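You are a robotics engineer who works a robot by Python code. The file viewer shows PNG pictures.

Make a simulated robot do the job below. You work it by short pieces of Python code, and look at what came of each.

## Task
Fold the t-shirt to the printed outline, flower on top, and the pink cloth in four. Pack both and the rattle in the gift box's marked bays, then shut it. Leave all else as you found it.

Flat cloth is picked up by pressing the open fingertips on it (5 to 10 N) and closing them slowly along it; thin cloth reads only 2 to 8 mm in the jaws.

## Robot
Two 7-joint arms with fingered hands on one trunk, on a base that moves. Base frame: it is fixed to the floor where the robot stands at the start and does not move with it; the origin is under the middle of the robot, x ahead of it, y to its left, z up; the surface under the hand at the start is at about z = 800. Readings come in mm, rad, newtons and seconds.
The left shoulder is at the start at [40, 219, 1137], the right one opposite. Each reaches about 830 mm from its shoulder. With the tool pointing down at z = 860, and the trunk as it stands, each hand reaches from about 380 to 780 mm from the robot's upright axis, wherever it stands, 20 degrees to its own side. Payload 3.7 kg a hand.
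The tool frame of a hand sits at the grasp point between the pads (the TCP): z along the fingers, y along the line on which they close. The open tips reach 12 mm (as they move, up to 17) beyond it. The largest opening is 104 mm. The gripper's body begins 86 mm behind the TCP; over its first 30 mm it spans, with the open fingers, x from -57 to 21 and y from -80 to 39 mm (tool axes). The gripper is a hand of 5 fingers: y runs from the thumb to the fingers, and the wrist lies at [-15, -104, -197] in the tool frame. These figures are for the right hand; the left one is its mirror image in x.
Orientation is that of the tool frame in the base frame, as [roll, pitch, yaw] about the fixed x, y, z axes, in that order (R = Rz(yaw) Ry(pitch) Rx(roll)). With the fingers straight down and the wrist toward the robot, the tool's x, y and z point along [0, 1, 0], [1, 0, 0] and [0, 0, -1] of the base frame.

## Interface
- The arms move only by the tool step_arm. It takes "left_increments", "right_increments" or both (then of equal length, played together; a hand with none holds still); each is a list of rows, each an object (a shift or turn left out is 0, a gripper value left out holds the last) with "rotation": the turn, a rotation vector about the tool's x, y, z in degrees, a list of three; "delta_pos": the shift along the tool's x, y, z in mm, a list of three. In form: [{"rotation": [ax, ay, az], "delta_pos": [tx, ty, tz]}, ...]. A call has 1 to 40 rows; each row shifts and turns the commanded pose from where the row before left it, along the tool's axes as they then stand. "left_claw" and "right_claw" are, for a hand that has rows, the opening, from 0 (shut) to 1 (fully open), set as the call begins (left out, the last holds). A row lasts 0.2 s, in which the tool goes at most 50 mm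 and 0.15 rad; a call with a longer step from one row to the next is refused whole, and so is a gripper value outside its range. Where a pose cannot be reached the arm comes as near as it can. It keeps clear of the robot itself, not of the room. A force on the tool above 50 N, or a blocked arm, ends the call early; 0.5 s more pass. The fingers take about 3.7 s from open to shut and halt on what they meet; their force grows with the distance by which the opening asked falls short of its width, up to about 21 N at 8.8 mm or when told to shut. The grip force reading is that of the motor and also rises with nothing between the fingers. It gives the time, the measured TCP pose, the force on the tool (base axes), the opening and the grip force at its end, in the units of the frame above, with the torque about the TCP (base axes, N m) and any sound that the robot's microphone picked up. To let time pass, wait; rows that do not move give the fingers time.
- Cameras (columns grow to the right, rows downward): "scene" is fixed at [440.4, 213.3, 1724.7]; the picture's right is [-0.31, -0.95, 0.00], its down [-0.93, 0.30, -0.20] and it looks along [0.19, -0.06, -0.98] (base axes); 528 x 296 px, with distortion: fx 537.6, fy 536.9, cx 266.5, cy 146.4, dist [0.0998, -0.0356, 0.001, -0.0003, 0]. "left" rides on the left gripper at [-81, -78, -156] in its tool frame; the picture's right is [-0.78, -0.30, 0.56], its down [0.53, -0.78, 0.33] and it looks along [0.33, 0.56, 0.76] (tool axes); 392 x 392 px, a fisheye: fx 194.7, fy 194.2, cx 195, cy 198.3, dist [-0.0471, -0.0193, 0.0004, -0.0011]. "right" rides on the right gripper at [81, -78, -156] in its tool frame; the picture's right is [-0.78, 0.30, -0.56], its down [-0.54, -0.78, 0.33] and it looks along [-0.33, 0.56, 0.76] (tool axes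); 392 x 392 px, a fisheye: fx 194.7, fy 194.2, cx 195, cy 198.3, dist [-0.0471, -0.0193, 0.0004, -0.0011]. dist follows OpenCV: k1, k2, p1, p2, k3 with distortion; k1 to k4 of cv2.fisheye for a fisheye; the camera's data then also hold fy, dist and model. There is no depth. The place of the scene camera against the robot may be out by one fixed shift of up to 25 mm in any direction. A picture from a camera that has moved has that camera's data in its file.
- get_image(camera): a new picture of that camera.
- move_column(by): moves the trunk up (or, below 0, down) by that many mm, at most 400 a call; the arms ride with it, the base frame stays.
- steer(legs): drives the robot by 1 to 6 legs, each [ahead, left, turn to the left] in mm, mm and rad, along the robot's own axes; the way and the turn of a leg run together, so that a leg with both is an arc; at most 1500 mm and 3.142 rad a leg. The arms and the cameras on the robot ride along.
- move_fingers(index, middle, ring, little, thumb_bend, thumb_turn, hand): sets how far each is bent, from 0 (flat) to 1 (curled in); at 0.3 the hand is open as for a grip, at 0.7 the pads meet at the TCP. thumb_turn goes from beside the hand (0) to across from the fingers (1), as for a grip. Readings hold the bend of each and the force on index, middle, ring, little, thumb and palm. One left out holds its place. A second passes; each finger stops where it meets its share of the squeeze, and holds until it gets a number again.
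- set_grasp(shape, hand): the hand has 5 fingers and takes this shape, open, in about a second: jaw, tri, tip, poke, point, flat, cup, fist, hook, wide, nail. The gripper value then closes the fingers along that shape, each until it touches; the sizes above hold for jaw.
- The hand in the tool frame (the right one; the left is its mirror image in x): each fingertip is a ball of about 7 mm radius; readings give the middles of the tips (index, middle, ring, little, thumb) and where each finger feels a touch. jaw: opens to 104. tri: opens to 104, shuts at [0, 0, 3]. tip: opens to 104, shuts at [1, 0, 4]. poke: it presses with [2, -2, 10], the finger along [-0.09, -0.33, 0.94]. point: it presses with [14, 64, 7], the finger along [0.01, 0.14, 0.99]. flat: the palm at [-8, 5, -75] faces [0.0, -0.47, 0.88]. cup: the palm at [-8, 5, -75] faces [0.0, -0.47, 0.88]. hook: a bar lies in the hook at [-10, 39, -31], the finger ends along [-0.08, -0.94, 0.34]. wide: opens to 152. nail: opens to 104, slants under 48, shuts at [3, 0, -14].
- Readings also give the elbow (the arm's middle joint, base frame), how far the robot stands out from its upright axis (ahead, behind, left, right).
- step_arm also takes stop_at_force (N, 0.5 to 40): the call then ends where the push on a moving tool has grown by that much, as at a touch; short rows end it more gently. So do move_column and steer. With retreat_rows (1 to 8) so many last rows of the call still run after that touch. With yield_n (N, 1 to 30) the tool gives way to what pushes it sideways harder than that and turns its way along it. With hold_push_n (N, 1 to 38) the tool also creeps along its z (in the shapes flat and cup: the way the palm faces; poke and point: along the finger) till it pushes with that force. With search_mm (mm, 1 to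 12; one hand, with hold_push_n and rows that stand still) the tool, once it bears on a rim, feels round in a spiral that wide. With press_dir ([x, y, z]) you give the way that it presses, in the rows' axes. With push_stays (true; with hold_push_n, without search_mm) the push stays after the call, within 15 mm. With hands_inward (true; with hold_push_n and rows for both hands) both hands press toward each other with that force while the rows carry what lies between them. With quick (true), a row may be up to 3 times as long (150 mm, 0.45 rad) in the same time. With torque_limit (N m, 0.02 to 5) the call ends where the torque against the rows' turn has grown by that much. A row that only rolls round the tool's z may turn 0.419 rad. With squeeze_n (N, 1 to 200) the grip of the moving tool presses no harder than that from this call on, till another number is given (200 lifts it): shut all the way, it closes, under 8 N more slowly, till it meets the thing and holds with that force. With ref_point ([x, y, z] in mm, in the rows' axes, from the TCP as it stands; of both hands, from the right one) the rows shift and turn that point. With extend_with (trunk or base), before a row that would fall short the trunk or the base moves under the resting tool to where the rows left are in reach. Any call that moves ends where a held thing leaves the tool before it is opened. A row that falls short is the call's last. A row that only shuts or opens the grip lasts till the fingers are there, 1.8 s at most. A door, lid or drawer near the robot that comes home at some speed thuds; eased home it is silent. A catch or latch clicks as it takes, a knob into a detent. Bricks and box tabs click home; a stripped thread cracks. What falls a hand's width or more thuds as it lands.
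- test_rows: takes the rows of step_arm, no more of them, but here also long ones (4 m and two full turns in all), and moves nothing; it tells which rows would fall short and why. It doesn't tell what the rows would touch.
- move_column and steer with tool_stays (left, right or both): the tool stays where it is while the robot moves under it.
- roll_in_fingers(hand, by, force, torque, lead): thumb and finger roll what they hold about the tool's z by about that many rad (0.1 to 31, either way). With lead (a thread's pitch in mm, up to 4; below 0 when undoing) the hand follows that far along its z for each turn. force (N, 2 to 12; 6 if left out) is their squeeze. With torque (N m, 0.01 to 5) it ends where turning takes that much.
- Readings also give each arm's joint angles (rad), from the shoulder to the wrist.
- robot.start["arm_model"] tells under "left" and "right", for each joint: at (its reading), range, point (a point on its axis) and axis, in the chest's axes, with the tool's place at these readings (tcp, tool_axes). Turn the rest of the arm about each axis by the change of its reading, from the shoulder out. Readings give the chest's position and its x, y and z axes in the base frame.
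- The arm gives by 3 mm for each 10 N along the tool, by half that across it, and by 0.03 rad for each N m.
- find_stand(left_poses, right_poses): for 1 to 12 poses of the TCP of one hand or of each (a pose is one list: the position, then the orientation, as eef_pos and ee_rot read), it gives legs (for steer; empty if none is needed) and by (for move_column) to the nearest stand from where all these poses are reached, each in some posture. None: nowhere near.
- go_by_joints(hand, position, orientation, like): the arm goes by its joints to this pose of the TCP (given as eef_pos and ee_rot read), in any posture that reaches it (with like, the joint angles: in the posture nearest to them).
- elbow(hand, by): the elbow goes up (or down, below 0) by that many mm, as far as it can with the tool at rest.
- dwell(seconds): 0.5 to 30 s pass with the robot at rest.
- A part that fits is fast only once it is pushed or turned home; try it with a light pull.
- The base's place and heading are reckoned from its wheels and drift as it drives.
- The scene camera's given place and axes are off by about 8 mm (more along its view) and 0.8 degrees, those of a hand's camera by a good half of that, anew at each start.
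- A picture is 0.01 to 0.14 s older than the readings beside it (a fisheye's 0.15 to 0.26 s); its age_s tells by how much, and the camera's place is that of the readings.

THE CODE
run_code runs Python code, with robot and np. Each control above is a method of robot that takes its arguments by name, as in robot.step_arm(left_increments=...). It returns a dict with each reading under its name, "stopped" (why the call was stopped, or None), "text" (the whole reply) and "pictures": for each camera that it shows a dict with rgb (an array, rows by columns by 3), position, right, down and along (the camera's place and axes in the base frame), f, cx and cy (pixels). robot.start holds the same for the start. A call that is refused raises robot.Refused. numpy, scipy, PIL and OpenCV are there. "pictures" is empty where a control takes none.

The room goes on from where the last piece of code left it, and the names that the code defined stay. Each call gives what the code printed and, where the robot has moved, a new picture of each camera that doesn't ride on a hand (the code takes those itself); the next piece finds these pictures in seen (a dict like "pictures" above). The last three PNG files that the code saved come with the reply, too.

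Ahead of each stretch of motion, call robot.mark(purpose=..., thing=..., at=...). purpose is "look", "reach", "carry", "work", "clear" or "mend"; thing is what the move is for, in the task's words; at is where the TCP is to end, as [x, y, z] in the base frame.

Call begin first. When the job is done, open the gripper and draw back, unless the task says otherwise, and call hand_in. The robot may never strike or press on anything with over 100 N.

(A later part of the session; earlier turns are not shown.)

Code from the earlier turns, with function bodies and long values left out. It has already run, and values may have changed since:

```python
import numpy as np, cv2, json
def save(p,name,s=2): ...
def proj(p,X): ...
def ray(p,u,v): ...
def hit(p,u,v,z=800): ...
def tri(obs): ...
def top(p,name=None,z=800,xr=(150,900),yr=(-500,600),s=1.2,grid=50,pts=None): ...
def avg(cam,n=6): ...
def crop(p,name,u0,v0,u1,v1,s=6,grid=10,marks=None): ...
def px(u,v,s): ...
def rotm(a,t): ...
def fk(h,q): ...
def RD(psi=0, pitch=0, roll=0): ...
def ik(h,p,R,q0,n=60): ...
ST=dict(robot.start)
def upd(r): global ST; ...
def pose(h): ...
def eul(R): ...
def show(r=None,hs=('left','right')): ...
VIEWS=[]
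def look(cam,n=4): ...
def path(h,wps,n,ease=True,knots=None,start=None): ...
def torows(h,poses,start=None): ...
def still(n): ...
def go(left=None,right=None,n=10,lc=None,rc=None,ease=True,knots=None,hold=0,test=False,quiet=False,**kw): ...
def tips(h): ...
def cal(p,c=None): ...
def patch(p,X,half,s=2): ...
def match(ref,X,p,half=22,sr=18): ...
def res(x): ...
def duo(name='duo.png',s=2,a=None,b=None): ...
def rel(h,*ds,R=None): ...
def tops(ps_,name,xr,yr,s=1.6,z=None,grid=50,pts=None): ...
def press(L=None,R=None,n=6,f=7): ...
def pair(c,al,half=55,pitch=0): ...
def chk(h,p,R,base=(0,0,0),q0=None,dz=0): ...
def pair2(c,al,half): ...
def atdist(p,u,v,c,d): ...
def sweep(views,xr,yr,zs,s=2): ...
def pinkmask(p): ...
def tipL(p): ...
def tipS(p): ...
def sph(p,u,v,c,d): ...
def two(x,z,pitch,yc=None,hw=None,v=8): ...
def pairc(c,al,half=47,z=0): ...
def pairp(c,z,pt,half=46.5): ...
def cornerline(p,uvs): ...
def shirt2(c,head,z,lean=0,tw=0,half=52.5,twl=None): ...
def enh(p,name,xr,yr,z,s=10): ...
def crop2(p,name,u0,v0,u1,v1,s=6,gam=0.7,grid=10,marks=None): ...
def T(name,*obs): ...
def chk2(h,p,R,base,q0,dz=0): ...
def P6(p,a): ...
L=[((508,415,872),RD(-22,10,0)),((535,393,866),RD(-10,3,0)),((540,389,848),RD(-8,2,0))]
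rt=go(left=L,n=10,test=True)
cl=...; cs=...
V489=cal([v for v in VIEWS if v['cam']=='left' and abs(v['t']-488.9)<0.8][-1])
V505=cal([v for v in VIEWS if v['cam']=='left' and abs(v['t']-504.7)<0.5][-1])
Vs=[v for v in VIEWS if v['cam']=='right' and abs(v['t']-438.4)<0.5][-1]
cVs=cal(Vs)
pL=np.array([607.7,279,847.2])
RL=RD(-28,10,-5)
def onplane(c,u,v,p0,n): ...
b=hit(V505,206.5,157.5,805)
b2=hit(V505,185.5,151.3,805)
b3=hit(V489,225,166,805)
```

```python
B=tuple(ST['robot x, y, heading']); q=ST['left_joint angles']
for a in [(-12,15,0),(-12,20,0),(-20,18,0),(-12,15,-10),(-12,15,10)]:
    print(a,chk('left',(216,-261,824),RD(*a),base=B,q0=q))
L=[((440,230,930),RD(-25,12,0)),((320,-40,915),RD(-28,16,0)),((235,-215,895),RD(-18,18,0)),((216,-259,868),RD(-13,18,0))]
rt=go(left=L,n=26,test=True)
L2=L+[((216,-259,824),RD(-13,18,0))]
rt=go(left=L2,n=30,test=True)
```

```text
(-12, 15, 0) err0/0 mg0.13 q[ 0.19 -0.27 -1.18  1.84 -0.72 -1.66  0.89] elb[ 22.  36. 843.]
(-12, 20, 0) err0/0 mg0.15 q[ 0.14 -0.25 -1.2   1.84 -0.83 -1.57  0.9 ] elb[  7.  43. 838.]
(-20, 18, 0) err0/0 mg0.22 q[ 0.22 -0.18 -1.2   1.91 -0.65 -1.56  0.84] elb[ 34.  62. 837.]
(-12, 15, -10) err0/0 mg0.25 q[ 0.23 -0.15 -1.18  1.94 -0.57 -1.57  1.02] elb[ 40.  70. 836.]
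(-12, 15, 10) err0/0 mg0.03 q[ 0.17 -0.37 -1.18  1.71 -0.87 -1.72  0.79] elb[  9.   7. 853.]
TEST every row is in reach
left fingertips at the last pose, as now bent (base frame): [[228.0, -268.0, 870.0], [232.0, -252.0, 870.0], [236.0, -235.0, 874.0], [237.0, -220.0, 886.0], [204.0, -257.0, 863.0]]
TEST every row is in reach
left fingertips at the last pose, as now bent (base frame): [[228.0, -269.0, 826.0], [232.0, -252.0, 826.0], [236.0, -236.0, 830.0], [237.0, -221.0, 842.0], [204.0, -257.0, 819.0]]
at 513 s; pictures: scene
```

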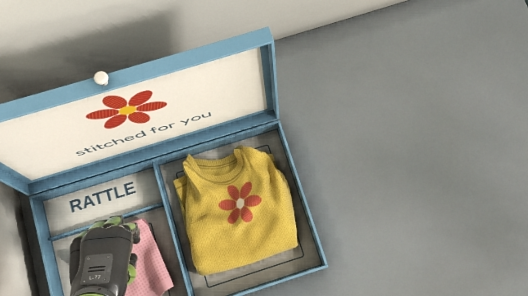

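```python
robot.mark(purpose='reach',thing='rattle',at=[216,-259,826])
r=robot.set_grasp(shape='tri',hand='left'); upd(r)
print(np.round(np.array(ST['left_fingertips'])) if False else ST['left_fingertips'], ST['left_bend'])
L=[((450,240,935),RD(-24,12,0)),((330,-20,930),RD(-28,15,0)),((262,-170,915),RD(-22,16,0))]
r=go(left=L,n=20,lc=0.36)
print(tips('left'), ST['left_fingertips'])
pl=look('left',3); pr=look('right',3); cl=cal(pl); cr=cal(pr)
duo()
```

```text
[[-8.7, 57.8, 2.7], [9.1, 57.1, 3.8], [24.8, -7.1, -52.1], [36.7, -10.3, -56.5], [-0.9, -57.9, 1.9]] [0.32, 0.31, 0.93, 0.93, 0.35, 0.98]
t 518.9 stopped None
  left [ 263.8 -169.8  916.9] psi -22 z [ 0.25 -0.1  -0.96] F [-0.2, -0.2, 0.2] w 36.4 gf 0.1 ff [0.1, 0.0, 0.1, 0.1, 0.0, 0.0] 
      q [0.71, 0.106, -1.15, 2.281, -0.065, -1.927, 0.965] elb [184.9, 130.0, 900.9]
  >> ["left joints allow a turn about the tool's z of: [4.712, -0.175]"]
[[ 284.60930124 -187.44533014  919.09665799]
 [ 290.57527776 -171.19612942  919.84539021]
 [ 252.87625572 -138.66395703  968.04644307]
 [ 254.60633663 -126.9502526   974.09672807]
 [ 240.15187507 -160.51446737  907.16577837]] [[-8.6, 25.5, 5.0], [8.7, 25.2, 4.1], [24.7, -6.9, -55.2], [36.2, -7.9, -61.8], [-0.2, -27.1, 2.4]]
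at 519 s; pictures: scene, duo.png
```

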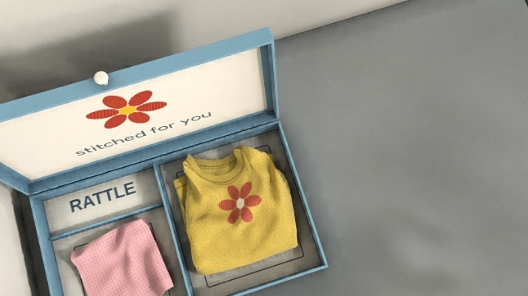

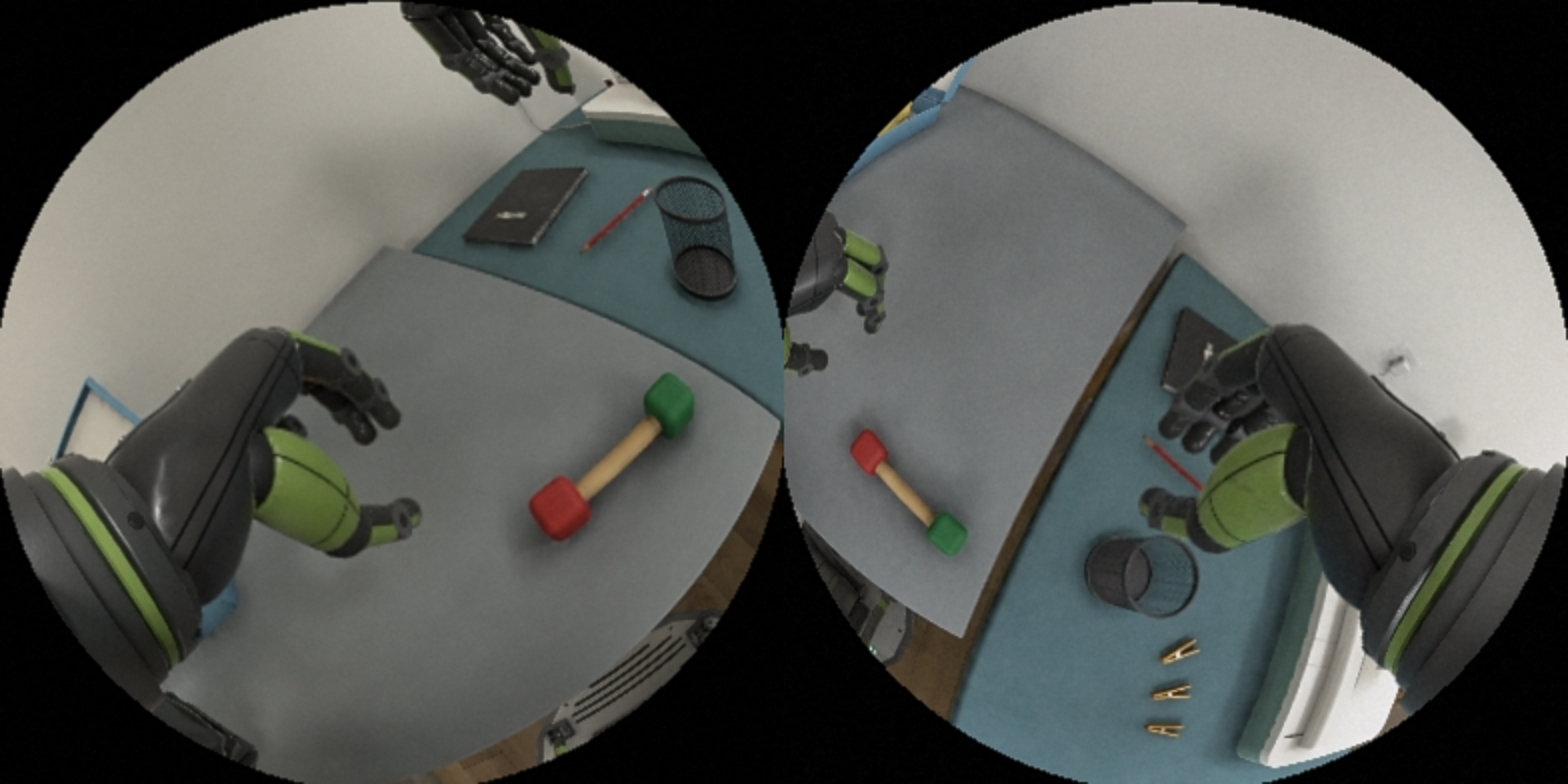

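```python
crop2(pl,'c2.png',255,175,360,280,s=8,grid=10)
B=tuple(ST['robot x, y, heading']); q=ST['left_joint angles']
print(ST['chest position'])
for dz in (0,50,90):
    for p,a in [((216,-261,824),(-14,16,0)),((613,432,830),(-1,12,0))]:
        print(dz,p,chk('left',p,RD(*a),base=B,q0=q,dz=dz))
crop2(look('scene',3),'c1.png',40,130,330,296,s=4,grid=20)
```

```text
[-99.0, -68.0, 1135.5]
0 (216, -261, 824) err0/0 mg0.16 q[ 0.21 -0.24 -1.19  1.86 -0.7  -1.64  0.89] elb[ 29.  44. 841.]
0 (613, 432, 830) err0/0 mg0.49 q[ 1.    0.82 -0.55  0.52  1.29 -0.73 -0.54] elb[ 199.  340. 1031.]
50 (216, -261, 824) err0/0 mg0.23 q[ 0.2  -0.17 -1.23  1.76 -0.69 -1.54  1.02] elb[ 30.  64. 885.]
50 (613, 432, 830) err1/0 mg0.10 q[ 1.11  0.69 -0.52  0.13  1.47 -0.63 -0.92] elb[ 230.  303. 1090.]
90 (216, -261, 824) err0/0 mg0.27 q[ 0.2  -0.13 -1.26  1.66 -0.69 -1.46  1.13] elb[ 32.  75. 923.]
90 (613, 432, 830) err37/2 mg0.42 q[ 0.88  0.76 -0.7   0.45  1.6  -0.54 -0.71] elb[ 193.  325. 1087.]
at 519 s; pictures: c2.png, c1.png
```

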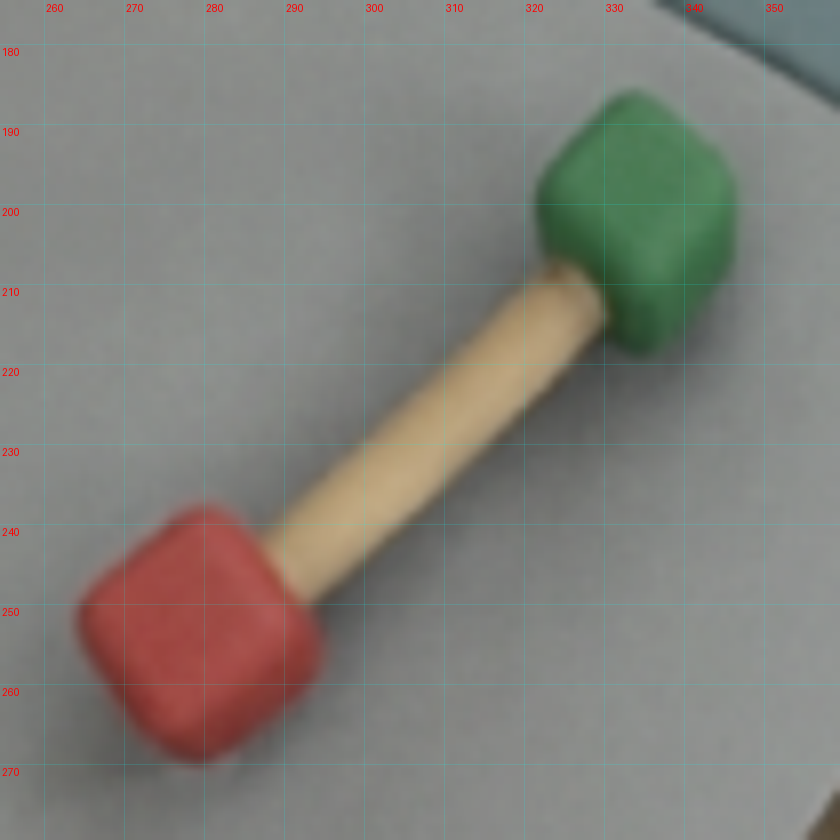

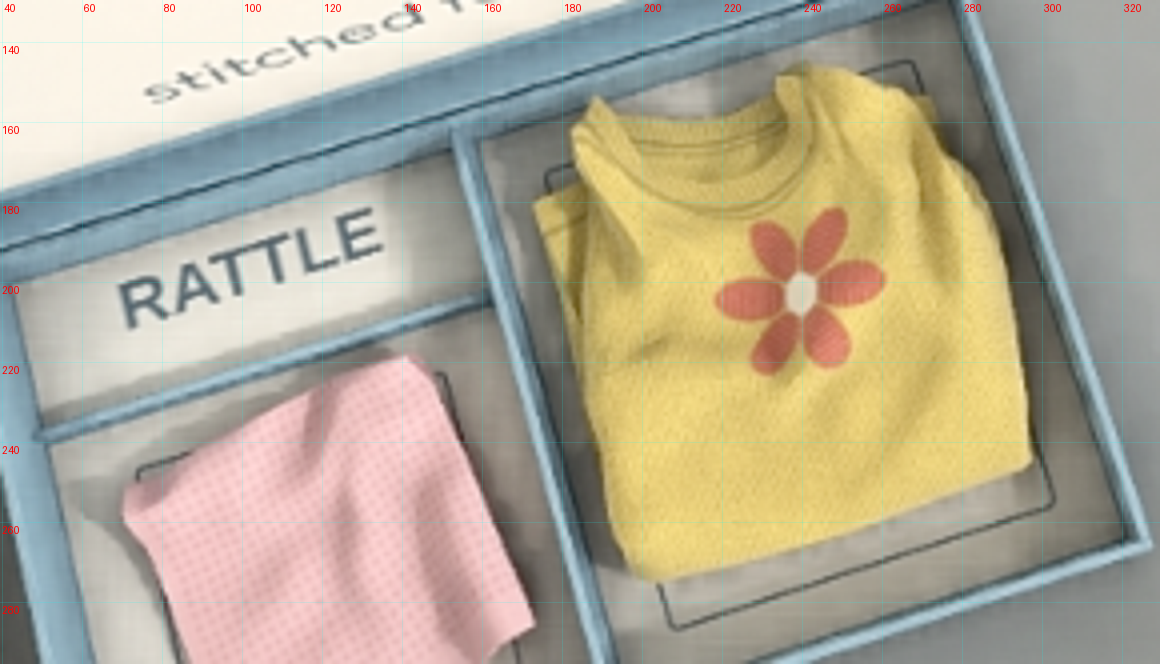

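```python
a=hit(cl,279,253.5,815); b=hit(cl,334,202,815); print(np.round(a,1),np.round(b,1),np.round(hit(cl,290,246,815),1),np.round(hit(cl,326,211,815),1))
T('red',(cl,279,253.5),(cr,42,225.7)); T('green',(cl,334,202),(cr,81.3,266.7))
c=(a+b)/2; d=a-b; psi=np.degrees(np.arctan2(-d[0],d[1])); print(c,psi)
r=robot.move_column(by=40,tool_stays='left'); upd(r); show(r,('left',))
L=[((228,-240,895),RD(-15,16,0)),((c[0],c[1],856),RD(psi,15,0))]
rt=go(left=L+[((c[0],c[1],824),RD(psi,15,0))],n=12,test=True)
if 'every row is in reach' in rt['text']:
    r=go(left=L,n=9)
    print(tips('left'))
    pl=look('left',3); pr=look('right',3); cl=cal(pl); cr=cal(pr)
    crop2(pl,'c2.png',150,160,300,310,s=6,grid=10)
    crop2(pr,'c3.png',0,170,130,310,s=6,grid=10)
```

```text
[ 227.4 -213.   815. ] [ 207.6 -310.4  815. ] [ 222.4 -229.   815. ] [ 210.7 -293.4  815. ]
red [ 224. -213.  820.] [[0.7, -0.1], [-0.1, -0.5]]
green [ 206. -310.  818.] [[0.8, -0.1], [-0.1, -0.7]]
[ 217.52483385 -261.72934899  815.        ] -11.518075023512884
t 520.1 stopped None
  left [ 264.3 -170.9  915.9] psi -22 z [ 0.25 -0.1  -0.96] F [0.1, -0.4, 0.1] w 36.4 gf 0.1 ff [0.1, 0.0, 0.0, 0.1, 0.0, 0.1] 
      q [0.646, 0.171, -1.222, 2.236, -0.127, -1.803, 1.019] elb [170.1, 152.0, 928.9]
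TEST every row is in reach
left fingertips at the last pose, as now bent (base frame): [[241.0, -275.0, 827.0], [243.0, -257.0, 827.0], [201.0, -232.0, 876.0], [201.0, -221.0, 882.0], [192.0, -256.0, 815.0]]
t 522.2 stopped None
  left [ 217.3 -261.3  856.3] psi -12 z [ 0.25 -0.05 -0.97] F [-0.2, -0.2, 0.1] w 36.4 gf 0.0 ff [0.1, 0.0, 0.0, 0.0, 0.0, 0.1] 
      q [0.702, -0.138, -1.524, 1.834, -0.222, -1.906, 1.408] elb [162.0, 53.0, 939.0]
  >> ["left joints allow a turn about the tool's z of: [3.665, -0.175]"]
[[ 240.97686574 -274.91651432  858.09068887]
 [ 243.93280942 -257.86057821  858.83058096]
 [ 201.76546379 -232.75263928  907.76325272]
 [ 201.45544146 -220.93234697  913.84556936]
 [ 192.21555987 -256.40090551  846.97370724]]
at 522 s; pictures: scene, c2.png, c3.png
```

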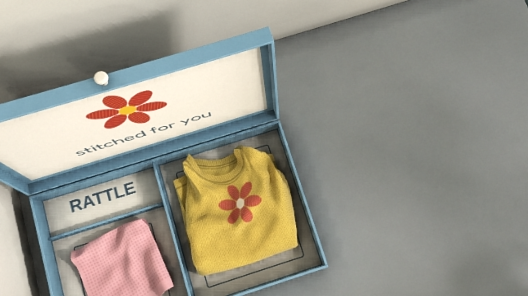

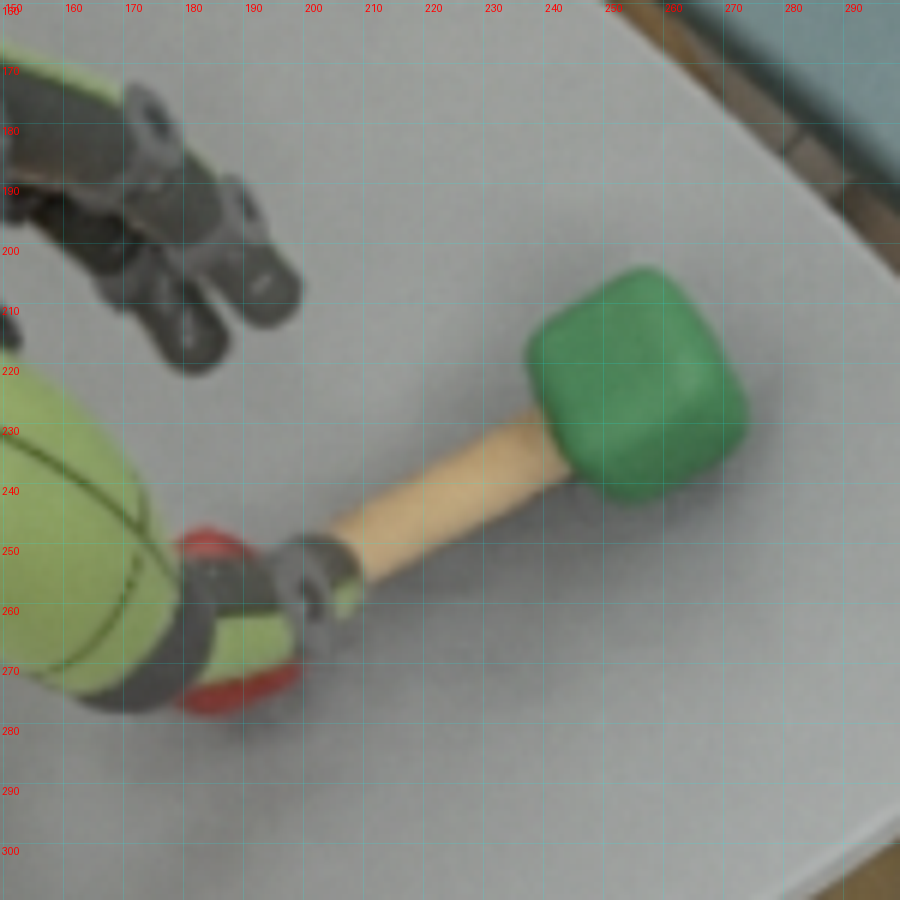

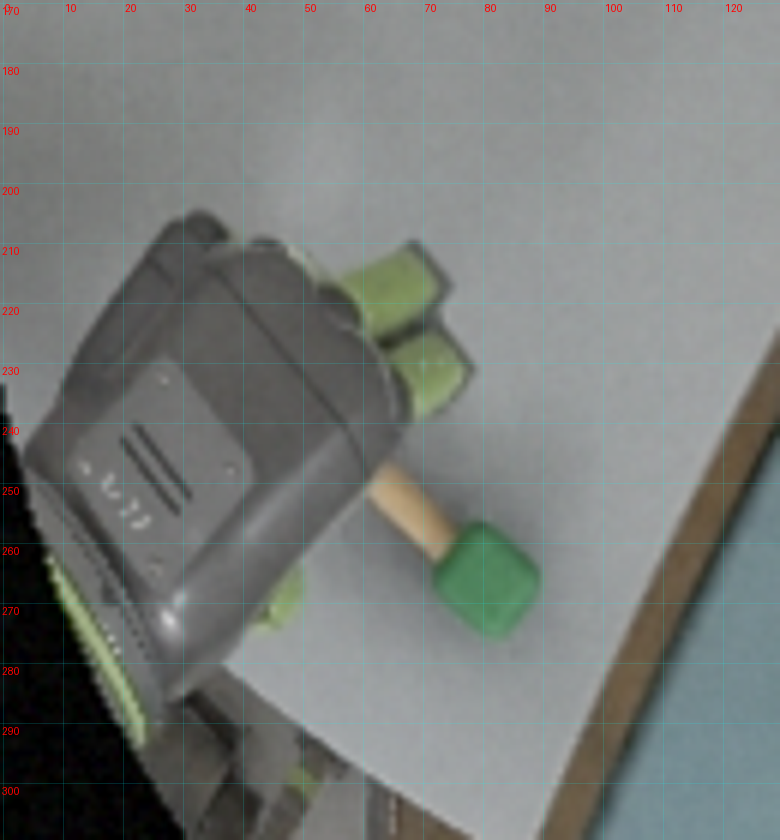

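```python
Vp=cal([v for v in VIEWS if v['cam']=='left'][-2])
T('green',(cl,255.5,223.5),(Vp,334,202))
T('green lr',(cl,255.5,223.5),(cr,80.5,266))
for z in (812,816,820): print(z,np.round(hit(cl,255.5,223.5,z),1),np.round(hit(cl,241.5,233,z),1),np.round(hit(cl,207,251,z),1))
t=tips('left')
print([np.round(proj(cl,x),1) for x in (t[0],t[1],t[4])])
print(np.round(hit(cl,193,207.5,t[0][2]),1),np.round(hit(cl,181.5,216,t[1][2]),1))
```

```text
green [ 208. -312.  812.] [[-0.1, -0.2], [0.1, 0.2]]
green lr [ 205. -311.  816.] [[-0.8, 0.8], [0.5, 0.3]]
812 [ 208.3 -311.5  812. ] [ 210.5 -293.4  812. ] [ 220.8 -248.4  812. ]
816 [ 205.5 -311.7  816. ] [ 207.7 -293.9  816. ] [ 217.8 -250.   816. ]
820 [ 202.7 -311.9  820. ] [ 204.9 -294.5  820. ] [ 214.7 -251.7  820. ]
[array([194.2, 206.8]), array([181.2, 215.1]), array([202.4, 256.3])]
[ 241.4 -273.4  858.1] [ 242.5 -257.8  858.8]
at 522 s; pictures: none, as the robot has not moved
```

```python
r=go(left=[((215.5,-261.5,819.5),RD(-12,14,0))],n=6,lc=0.27,stop_at_force=3)
r=go([],None,n=6,lc=0,squeeze_n=14)
print(tips('left'),ST['left_finger forces'],ST.get('left_touch'))
pl=look('left',2); cl=cal(pl)
crop2(pl,'c2.png',130,150,300,310,s=5,grid=10)
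```

```text
t 524.2 stopped None
  left [ 215.3 -261.1  820.8] psi -12 z [ 0.23 -0.05 -0.97] F [-0.3, -0.4, 2.7] w 28.9 gf 0.0 ff [0.0, 0.0, 0.1, 0.0, 2.8, 0.0] 
      q [0.653, -0.115, -1.552, 1.77, -0.243, -1.827, 1.443] elb [151.9, 62.1, 928.0]
  >> ["left joints allow a turn about the tool's z of: [3.491, -0.175]"]
t 527.0 stopped None
  left [ 215.5 -260.7  819.6] psi -12 z [ 0.23 -0.05 -0.97] F [0.2, -0.6, 0.0] w 0.7 gf 13.6 ff [1.4, 0.1, 0.2, 0.0, 0.0, 0.0] 
      q [0.653, -0.115, -1.552, 1.768, -0.244, -1.824, 1.443] elb [151.9, 62.1, 928.0]
  >> ["left joints allow a turn about the tool's z of: [3.491, -0.175]"]
[[ 217.41210987 -269.7710067   817.10988489]
 [ 218.75030288 -252.69050371  818.23489912]
 [ 201.27219909 -232.25139949  881.2908973 ]
 [ 201.47462537 -219.8377802   887.31593505]
 [ 212.59494588 -260.81729935  817.67207328]] [1.4, 0.1, 0.2, 0.0, 0.0, 0.0] [[-9.2, 7.0, -14.7], None, None, None, None]
at 527 s; pictures: scene, c2.png
```

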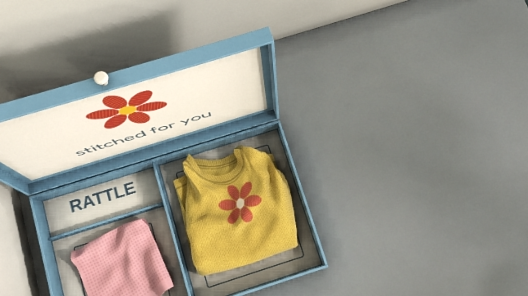

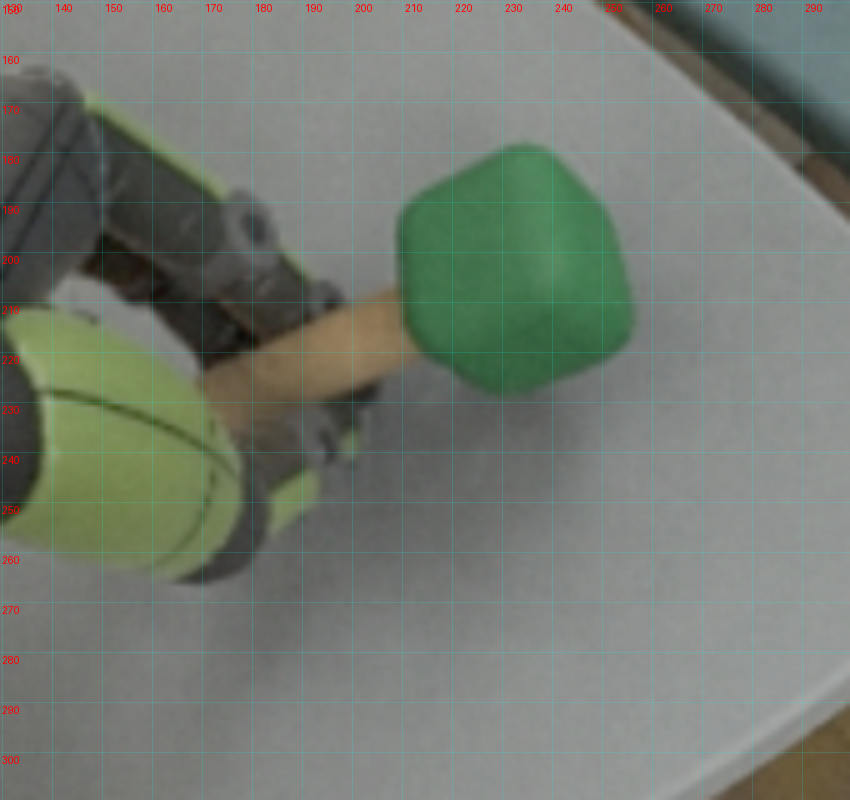

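```python
robot.mark(purpose='mend',thing='rattle',at=[215.5,-261,826.5])
r=go([],None,n=5,lc=0.2)
r=go(left=[((215.5,-261,826.5),RD(-12,13,0))],n=3)
pl=look('left',2); cl=cal(pl)
crop2(pl,'c2.png',130,150,300,310,s=5,grid=10)
print(tips('left'))
```

```text
t 529.5 stopped None
  left [ 215.2 -261.3  820.5] psi -12 z [ 0.23 -0.05 -0.97] F [0.2, -0.8, 2.2] w 19.4 gf 0.0 ff [0.1, 0.1, 0.0, 0.0, 2.1, 0.1] 
      q [0.653, -0.115, -1.552, 1.77, -0.243, -1.826, 1.443] elb [151.9, 62.1, 928.0]
  >> ["left joints allow a turn about the tool's z of: [3.491, -0.175]"]
t 530.6 stopped None
  left [ 215.6 -261.1  825.7] psi -12 z [ 0.22 -0.04 -0.97] F [-0.2, -0.4, 0.0] w 18.4 gf 0.0 ff [0.0, 0.1, 0.0, 0.0, 0.1, 0.0] 
      q [0.66, -0.117, -1.536, 1.782, -0.225, -1.834, 1.422] elb [153.2, 61.1, 929.0]
  >> ["left joints allow a turn about the tool's z of: [3.491, -0.175]"]
[[ 230.66941303 -273.42503208  825.38955677]
 [ 234.4744967  -256.13997551  825.87757065]
 [ 201.41040949 -232.14662678  877.91549292]
 [ 201.88536405 -220.40792778  885.18717525]
 [ 199.18968948 -257.87085623  817.70160397]]
at 531 s; pictures: scene, c2.png
```

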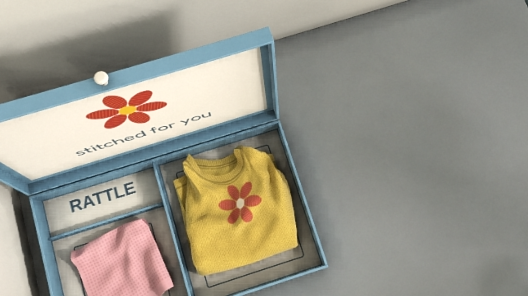

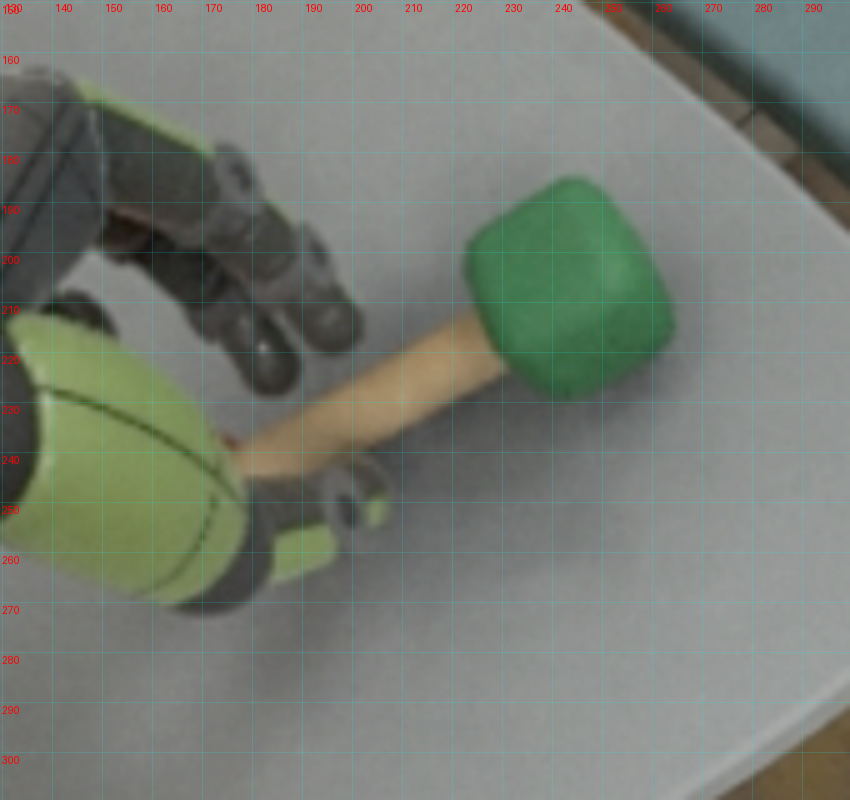

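```python
for z in (814,818,822): print(z,np.round(hit(cl,200,231,z),1),np.round(hit(cl,243,207,z),1))
r=go([],None,n=6,lc=0,squeeze_n=7)
print(tips('left'),ST['left_finger forces'],ST.get('left_touch'))
pl=look('left',2); cl=cal(pl)
crop2(pl,'c2.png',130,150,300,310,s=5,grid=10)
```

```text
814 [ 219.7 -263.7  814. ] [ 206.7 -312.9  814. ]
818 [ 216.1 -265.2  818. ] [ 203.4 -313.   818. ]
822 [ 212.5 -266.8  822. ] [ 200.2 -313.2  822. ]
t 532.5 stopped None
  left [ 215.5 -260.7  825.7] psi -12 z [ 0.22 -0.04 -0.97] F [-0.4, -0.5, 0.0] w 7.5 gf 6.8 ff [3.3, 4.1, 0.0, 0.1, 7.3, 0.0] 
      q [0.66, -0.117, -1.536, 1.784, -0.225, -1.836, 1.422] elb [153.2, 61.1, 929.0]
  >> ["left joints allow a turn about the tool's z of: [3.491, -0.175]"]
[[ 225.52735645 -271.84177335  824.69849656]
 [ 230.25615684 -254.7540984   825.09826126]
 [ 200.89915762 -232.3003525   887.08742073]
 [ 201.61031397 -220.70424966  891.03135982]
 [ 205.35889415 -258.81846181  819.70685507]] [3.3, 4.1, 0.0, 0.1, 7.3, 0.0] [[-9.4, 8.5, 5.3], [8.1, 7.8, 4.7], None, None, [0.4, -6.5, 5.7]]
at 533 s; pictures: scene, c2.png
```

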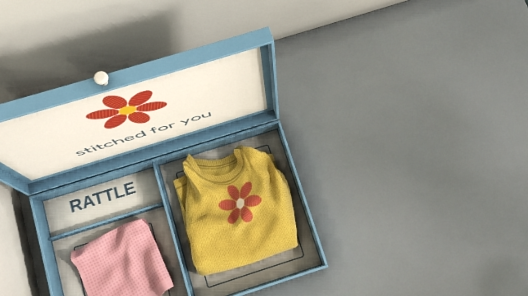

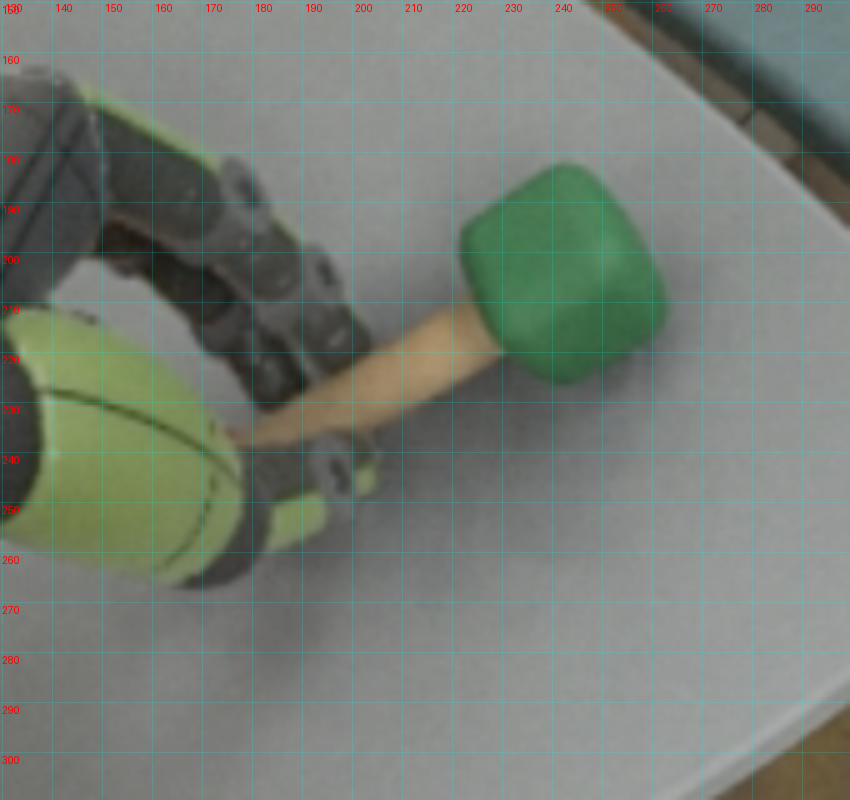

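```python
robot.mark(purpose='carry',thing='rattle',at=[612,433,832])
L=[((216,-260,850),RD(-12,13,0)),((240,-205,905),RD(-18,14,0)),((330,-20,950),RD(-24,14,0)),((460,250,965),RD(-12,13,0)),((575,420,960),RD(-2,13,0))]
rt=go(left=L,n=32,test=True)
if 'every row is in reach' in rt['text']:
    r=go(left=L[:2],n=8)
    print(ST['left_finger forces'],ST.get('left_touch'))
    pl=look('left',2); cl=cal(pl)
    crop2(pl,'c2.png',130,150,300,310,s=5,grid=10)
```

```text
TEST every row is in reach
left fingertips at the last pose, as now bent (base frame): [[589.0, 409.0, 958.0], [589.0, 427.0, 958.0], [557.0, 444.0, 1021.0], [557.0, 455.0, 1025.0], [566.0, 419.0, 954.0]]
t 534.6 stopped None
  left [ 240.1 -204.6  905.2] psi -18 z [ 0.23 -0.07 -0.97] F [-0.4, -0.3, -0.2] w 7.5 gf 7.1 ff [3.4, 3.8, 0.0, 0.1, 7.1, 0.1] 
      q [0.834, 0.059, -1.435, 2.126, -0.023, -1.93, 1.314] elb [205.9, 109.9, 965.0]
  >> ["left joints allow a turn about the tool's z of: [4.712, -0.175]"]
[3.4, 3.8, 0.0, 0.1, 7.1, 0.1] [[-8.4, 6.8, 5.3], [8.8, 7.5, 5.6], None, None, [0.3, -6.4, 5.1]]
at 535 s; pictures: scene, c2.png
```

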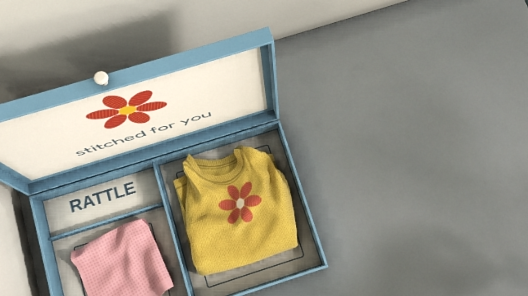

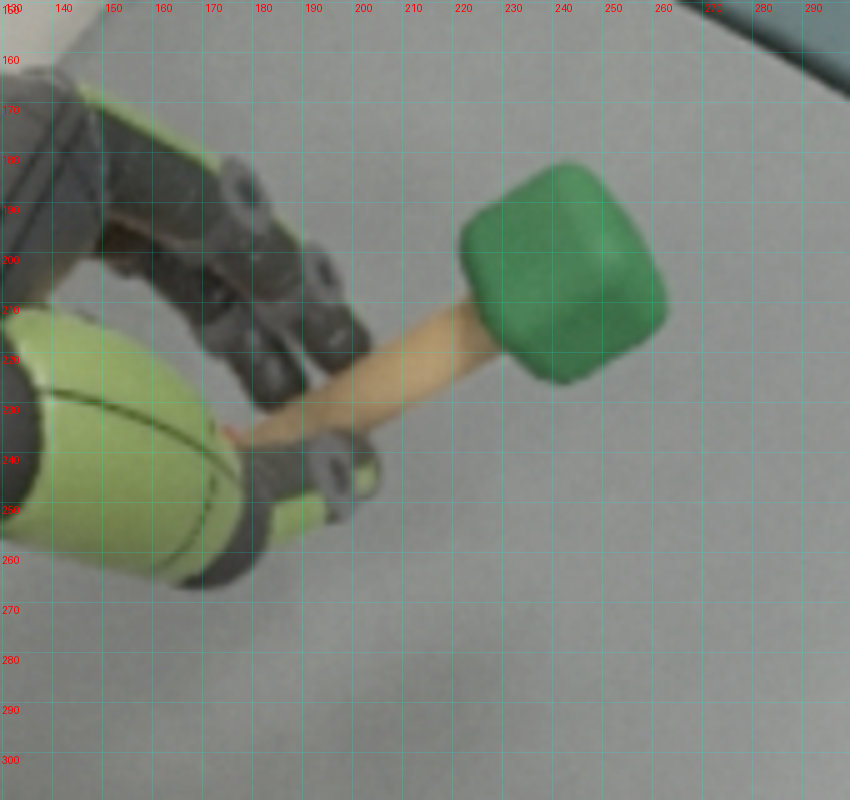

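```python
L=[((330,-20,950),RD(-24,14,0)),((465,255,962),RD(-12,13,0)),((600,430,958),RD(-1,13,0))]
rt=go(left=L,n=26,test=True)
if 'every row is in reach' in rt['text']:
    r=go(left=L,n=26)
    if r['stopped'] is None:
        r=robot.move_column(by=-75); upd(r); show(r)
    pl=look('left',3); ps=look('scene',3); cl=cal(pl); cs=cal(ps)
    crop2(pl,'c2.png',110,130,320,340,s=5,grid=10)
    crop2(ps,'c1.png',10,140,200,296,s=5,grid=20)
```

```text
TEST every row is in reach
left fingertips at the last pose, as now bent (base frame): [[614.0, 419.0, 955.0], [614.0, 437.0, 955.0], [582.0, 454.0, 1018.0], [580.0, 467.0, 1024.0], [590.0, 429.0, 950.0]]
t 540.8 stopped None
  left [601.1 428.5 955.7] psi -1 z [ 0.23 -0.01 -0.97] F [0.1, -0.5, -0.7] w 7.5 gf 6.8 ff [3.3, 3.8, 0.0, 0.1, 7.1, 0.1] 
      q [1.094, 1.056, -0.845, 0.871, 1.377, -0.785, -0.222] elb [166.0, 388.0, 1110.0]
  >> ["left joints allow a turn about the tool's z of: [0.349, -1.571]"]
t 542.3 stopped None
  left [601.1 428.6 882. ] psi -1 z [ 0.23 -0.01 -0.97] F [-0.1, -0.4, -0.3] w 7.5 gf 6.4 ff [3.3, 3.8, 0.0, 0.0, 7.0, 0.0] 
      q [1.114, 1.059, -0.874, 0.869, 1.391, -0.782, -0.218] elb [165.9, 388.9, 1037.0]
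  right [ 283.6 -386.7  966.6] psi 0 z [-0. -0. -1.] F [0.4, 0.1, -0.1] w 26.9 gf 0.1 ff [0.0, 0.0, 0.0, 0.1, 0.0, 0.1] 
      q [1.456, 1.279, -1.187, 2.25, 1.248, -1.361, 0.822] elb [-26.9, -600.1, 1094.0]
at 542 s; pictures: scene, c2.png, c1.png
```

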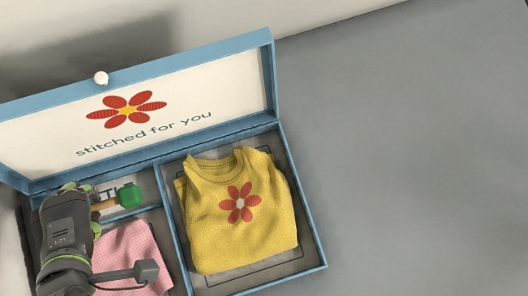

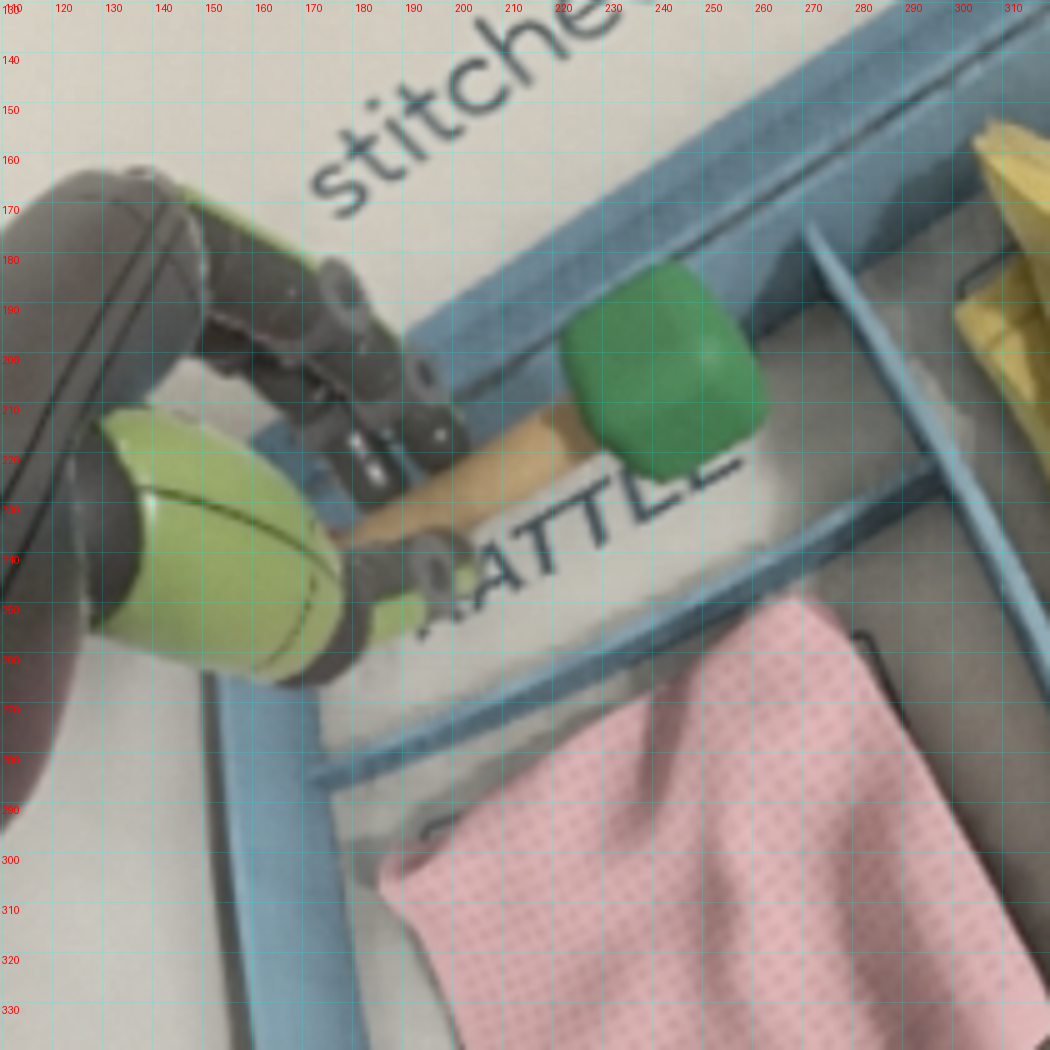

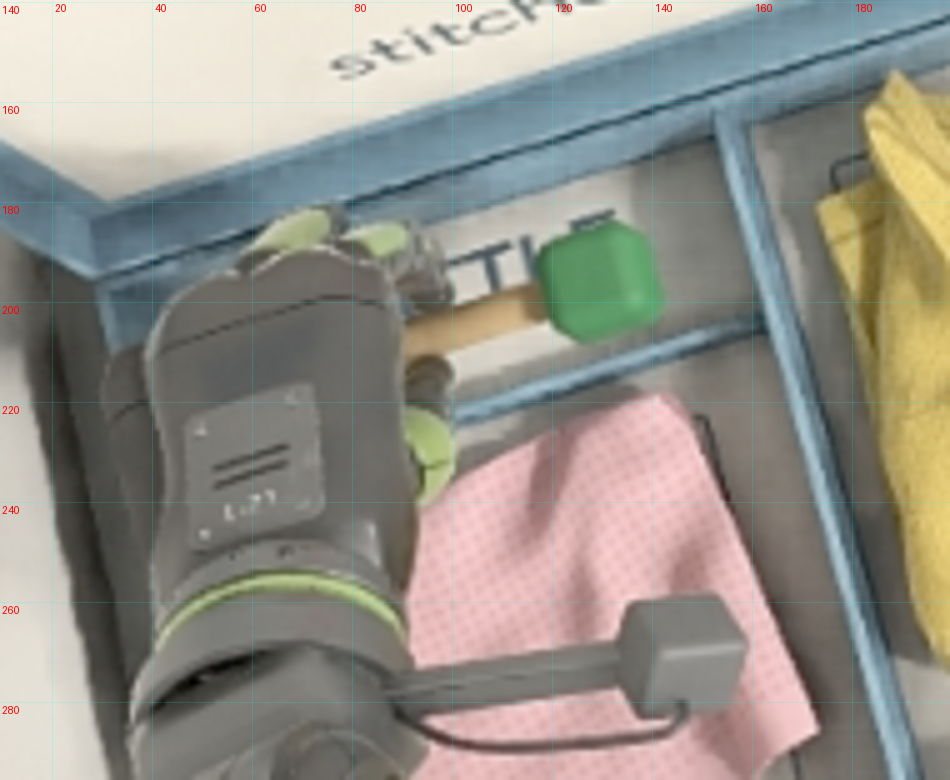

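```python
for uv in [(274.5,188.5),(298,228.5),(176,287.5),(281.5,256.5)]: print(np.round(hit(cl,*uv,805),1))
T('green',(cl,242.5,203.5),(cs,129.5,196))
T('outline',(cl,281.5,256.5),(cs,150.3,222.7))
print(np.round(hit(cs,129.5,196,868),1), np.round(hit(cs,95,205.5,868),1))
print(tips('left'))
```

```text
[650.6 338.2 805. ]
[582.5 339.7 805. ]
[588.8 523.1 805. ]
[563.5 371.3 805. ]
green [599. 376. 879.] [[-2.4, 1.1], [1.6, -0.4]]
outline [557. 370. 823.] [[-0.4, 0.1], [0.2, -0.0]]
[601.6 380.8 868. ] [604.5 434.3 868. ]
[[613.07094945 419.56696755 881.11079023]
 [614.45150622 437.24615031 881.33564579]
 [582.34007164 454.78658236 943.24718763]
 [579.78721626 466.57925725 949.29332261]
 [590.79707581 428.45153703 875.98936676]]
at 542 s; pictures: none, as the robot has not moved
```

```python
r=go(left=[((611,431,862),RD(0,13,0)),((614,432,845),RD(0.5,13,0))],n=5)
r=go(left=[((614,432,829),RD(0.5,13,0))],n=7,stop_at_force=2,ease=False)
print(tips('left'),ST['left_finger forces'],ST.get('left_touch'))
pl=look('left',3); ps=look('scene',3); cl=cal(pl); cs=cal(ps)
crop2(pl,'c2.png',110,130,320,340,s=5,grid=10)
crop2(ps,'c1.png',10,140,200,296,s=5,grid=20)
```

```text
t 543.7 stopped None
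  left [613.7 432.2 843.3] psi 0 z [ 0.22  0.01 -0.98] F [-0.2, -0.6, -0.6] w 7.5 gf 7.0 ff [3.3, 3.7, 0.1, 0.0, 7.0, 0.0] 
      q [1.094, 0.97, -0.866, 0.721, 1.395, -0.716, -0.298] elb [183.0, 370.0, 1022.9]
  >> ["left joints allow a turn about the tool's z of: [0.175, 0.0]"]
t 545.4 stopped None
  left [614.2 432.3 828.7] psi 1 z [ 0.22 -0.   -0.97] F [0.1, -0.3, -0.3] w 7.8 gf 7.2 ff [3.2, 3.3, 0.0, 0.1, 6.4, 0.1] 
      q [1.07, 0.951, -0.85, 0.688, 1.415, -0.689, -0.323] elb [185.0, 366.0, 1017.1]
  >> ["left joints allow a turn about the tool's z of: [0.0, 0.0]"]
[[626.44128104 423.64196018 827.7622447 ]
 [627.27459453 441.35542673 827.98290547]
 [596.46829059 457.02365908 891.21389576]
 [591.99065437 469.60433173 896.08087118]
 [603.88265678 431.83226503 822.730607  ]] [3.2, 3.3, 0.0, 0.1, 6.4, 0.1] [[-9.0, 6.5, 5.1], [8.9, 7.2, 4.4], None, None, [0.2, -5.6, 4.9]]
at 545 s; pictures: scene, c2.png, c1.png
```

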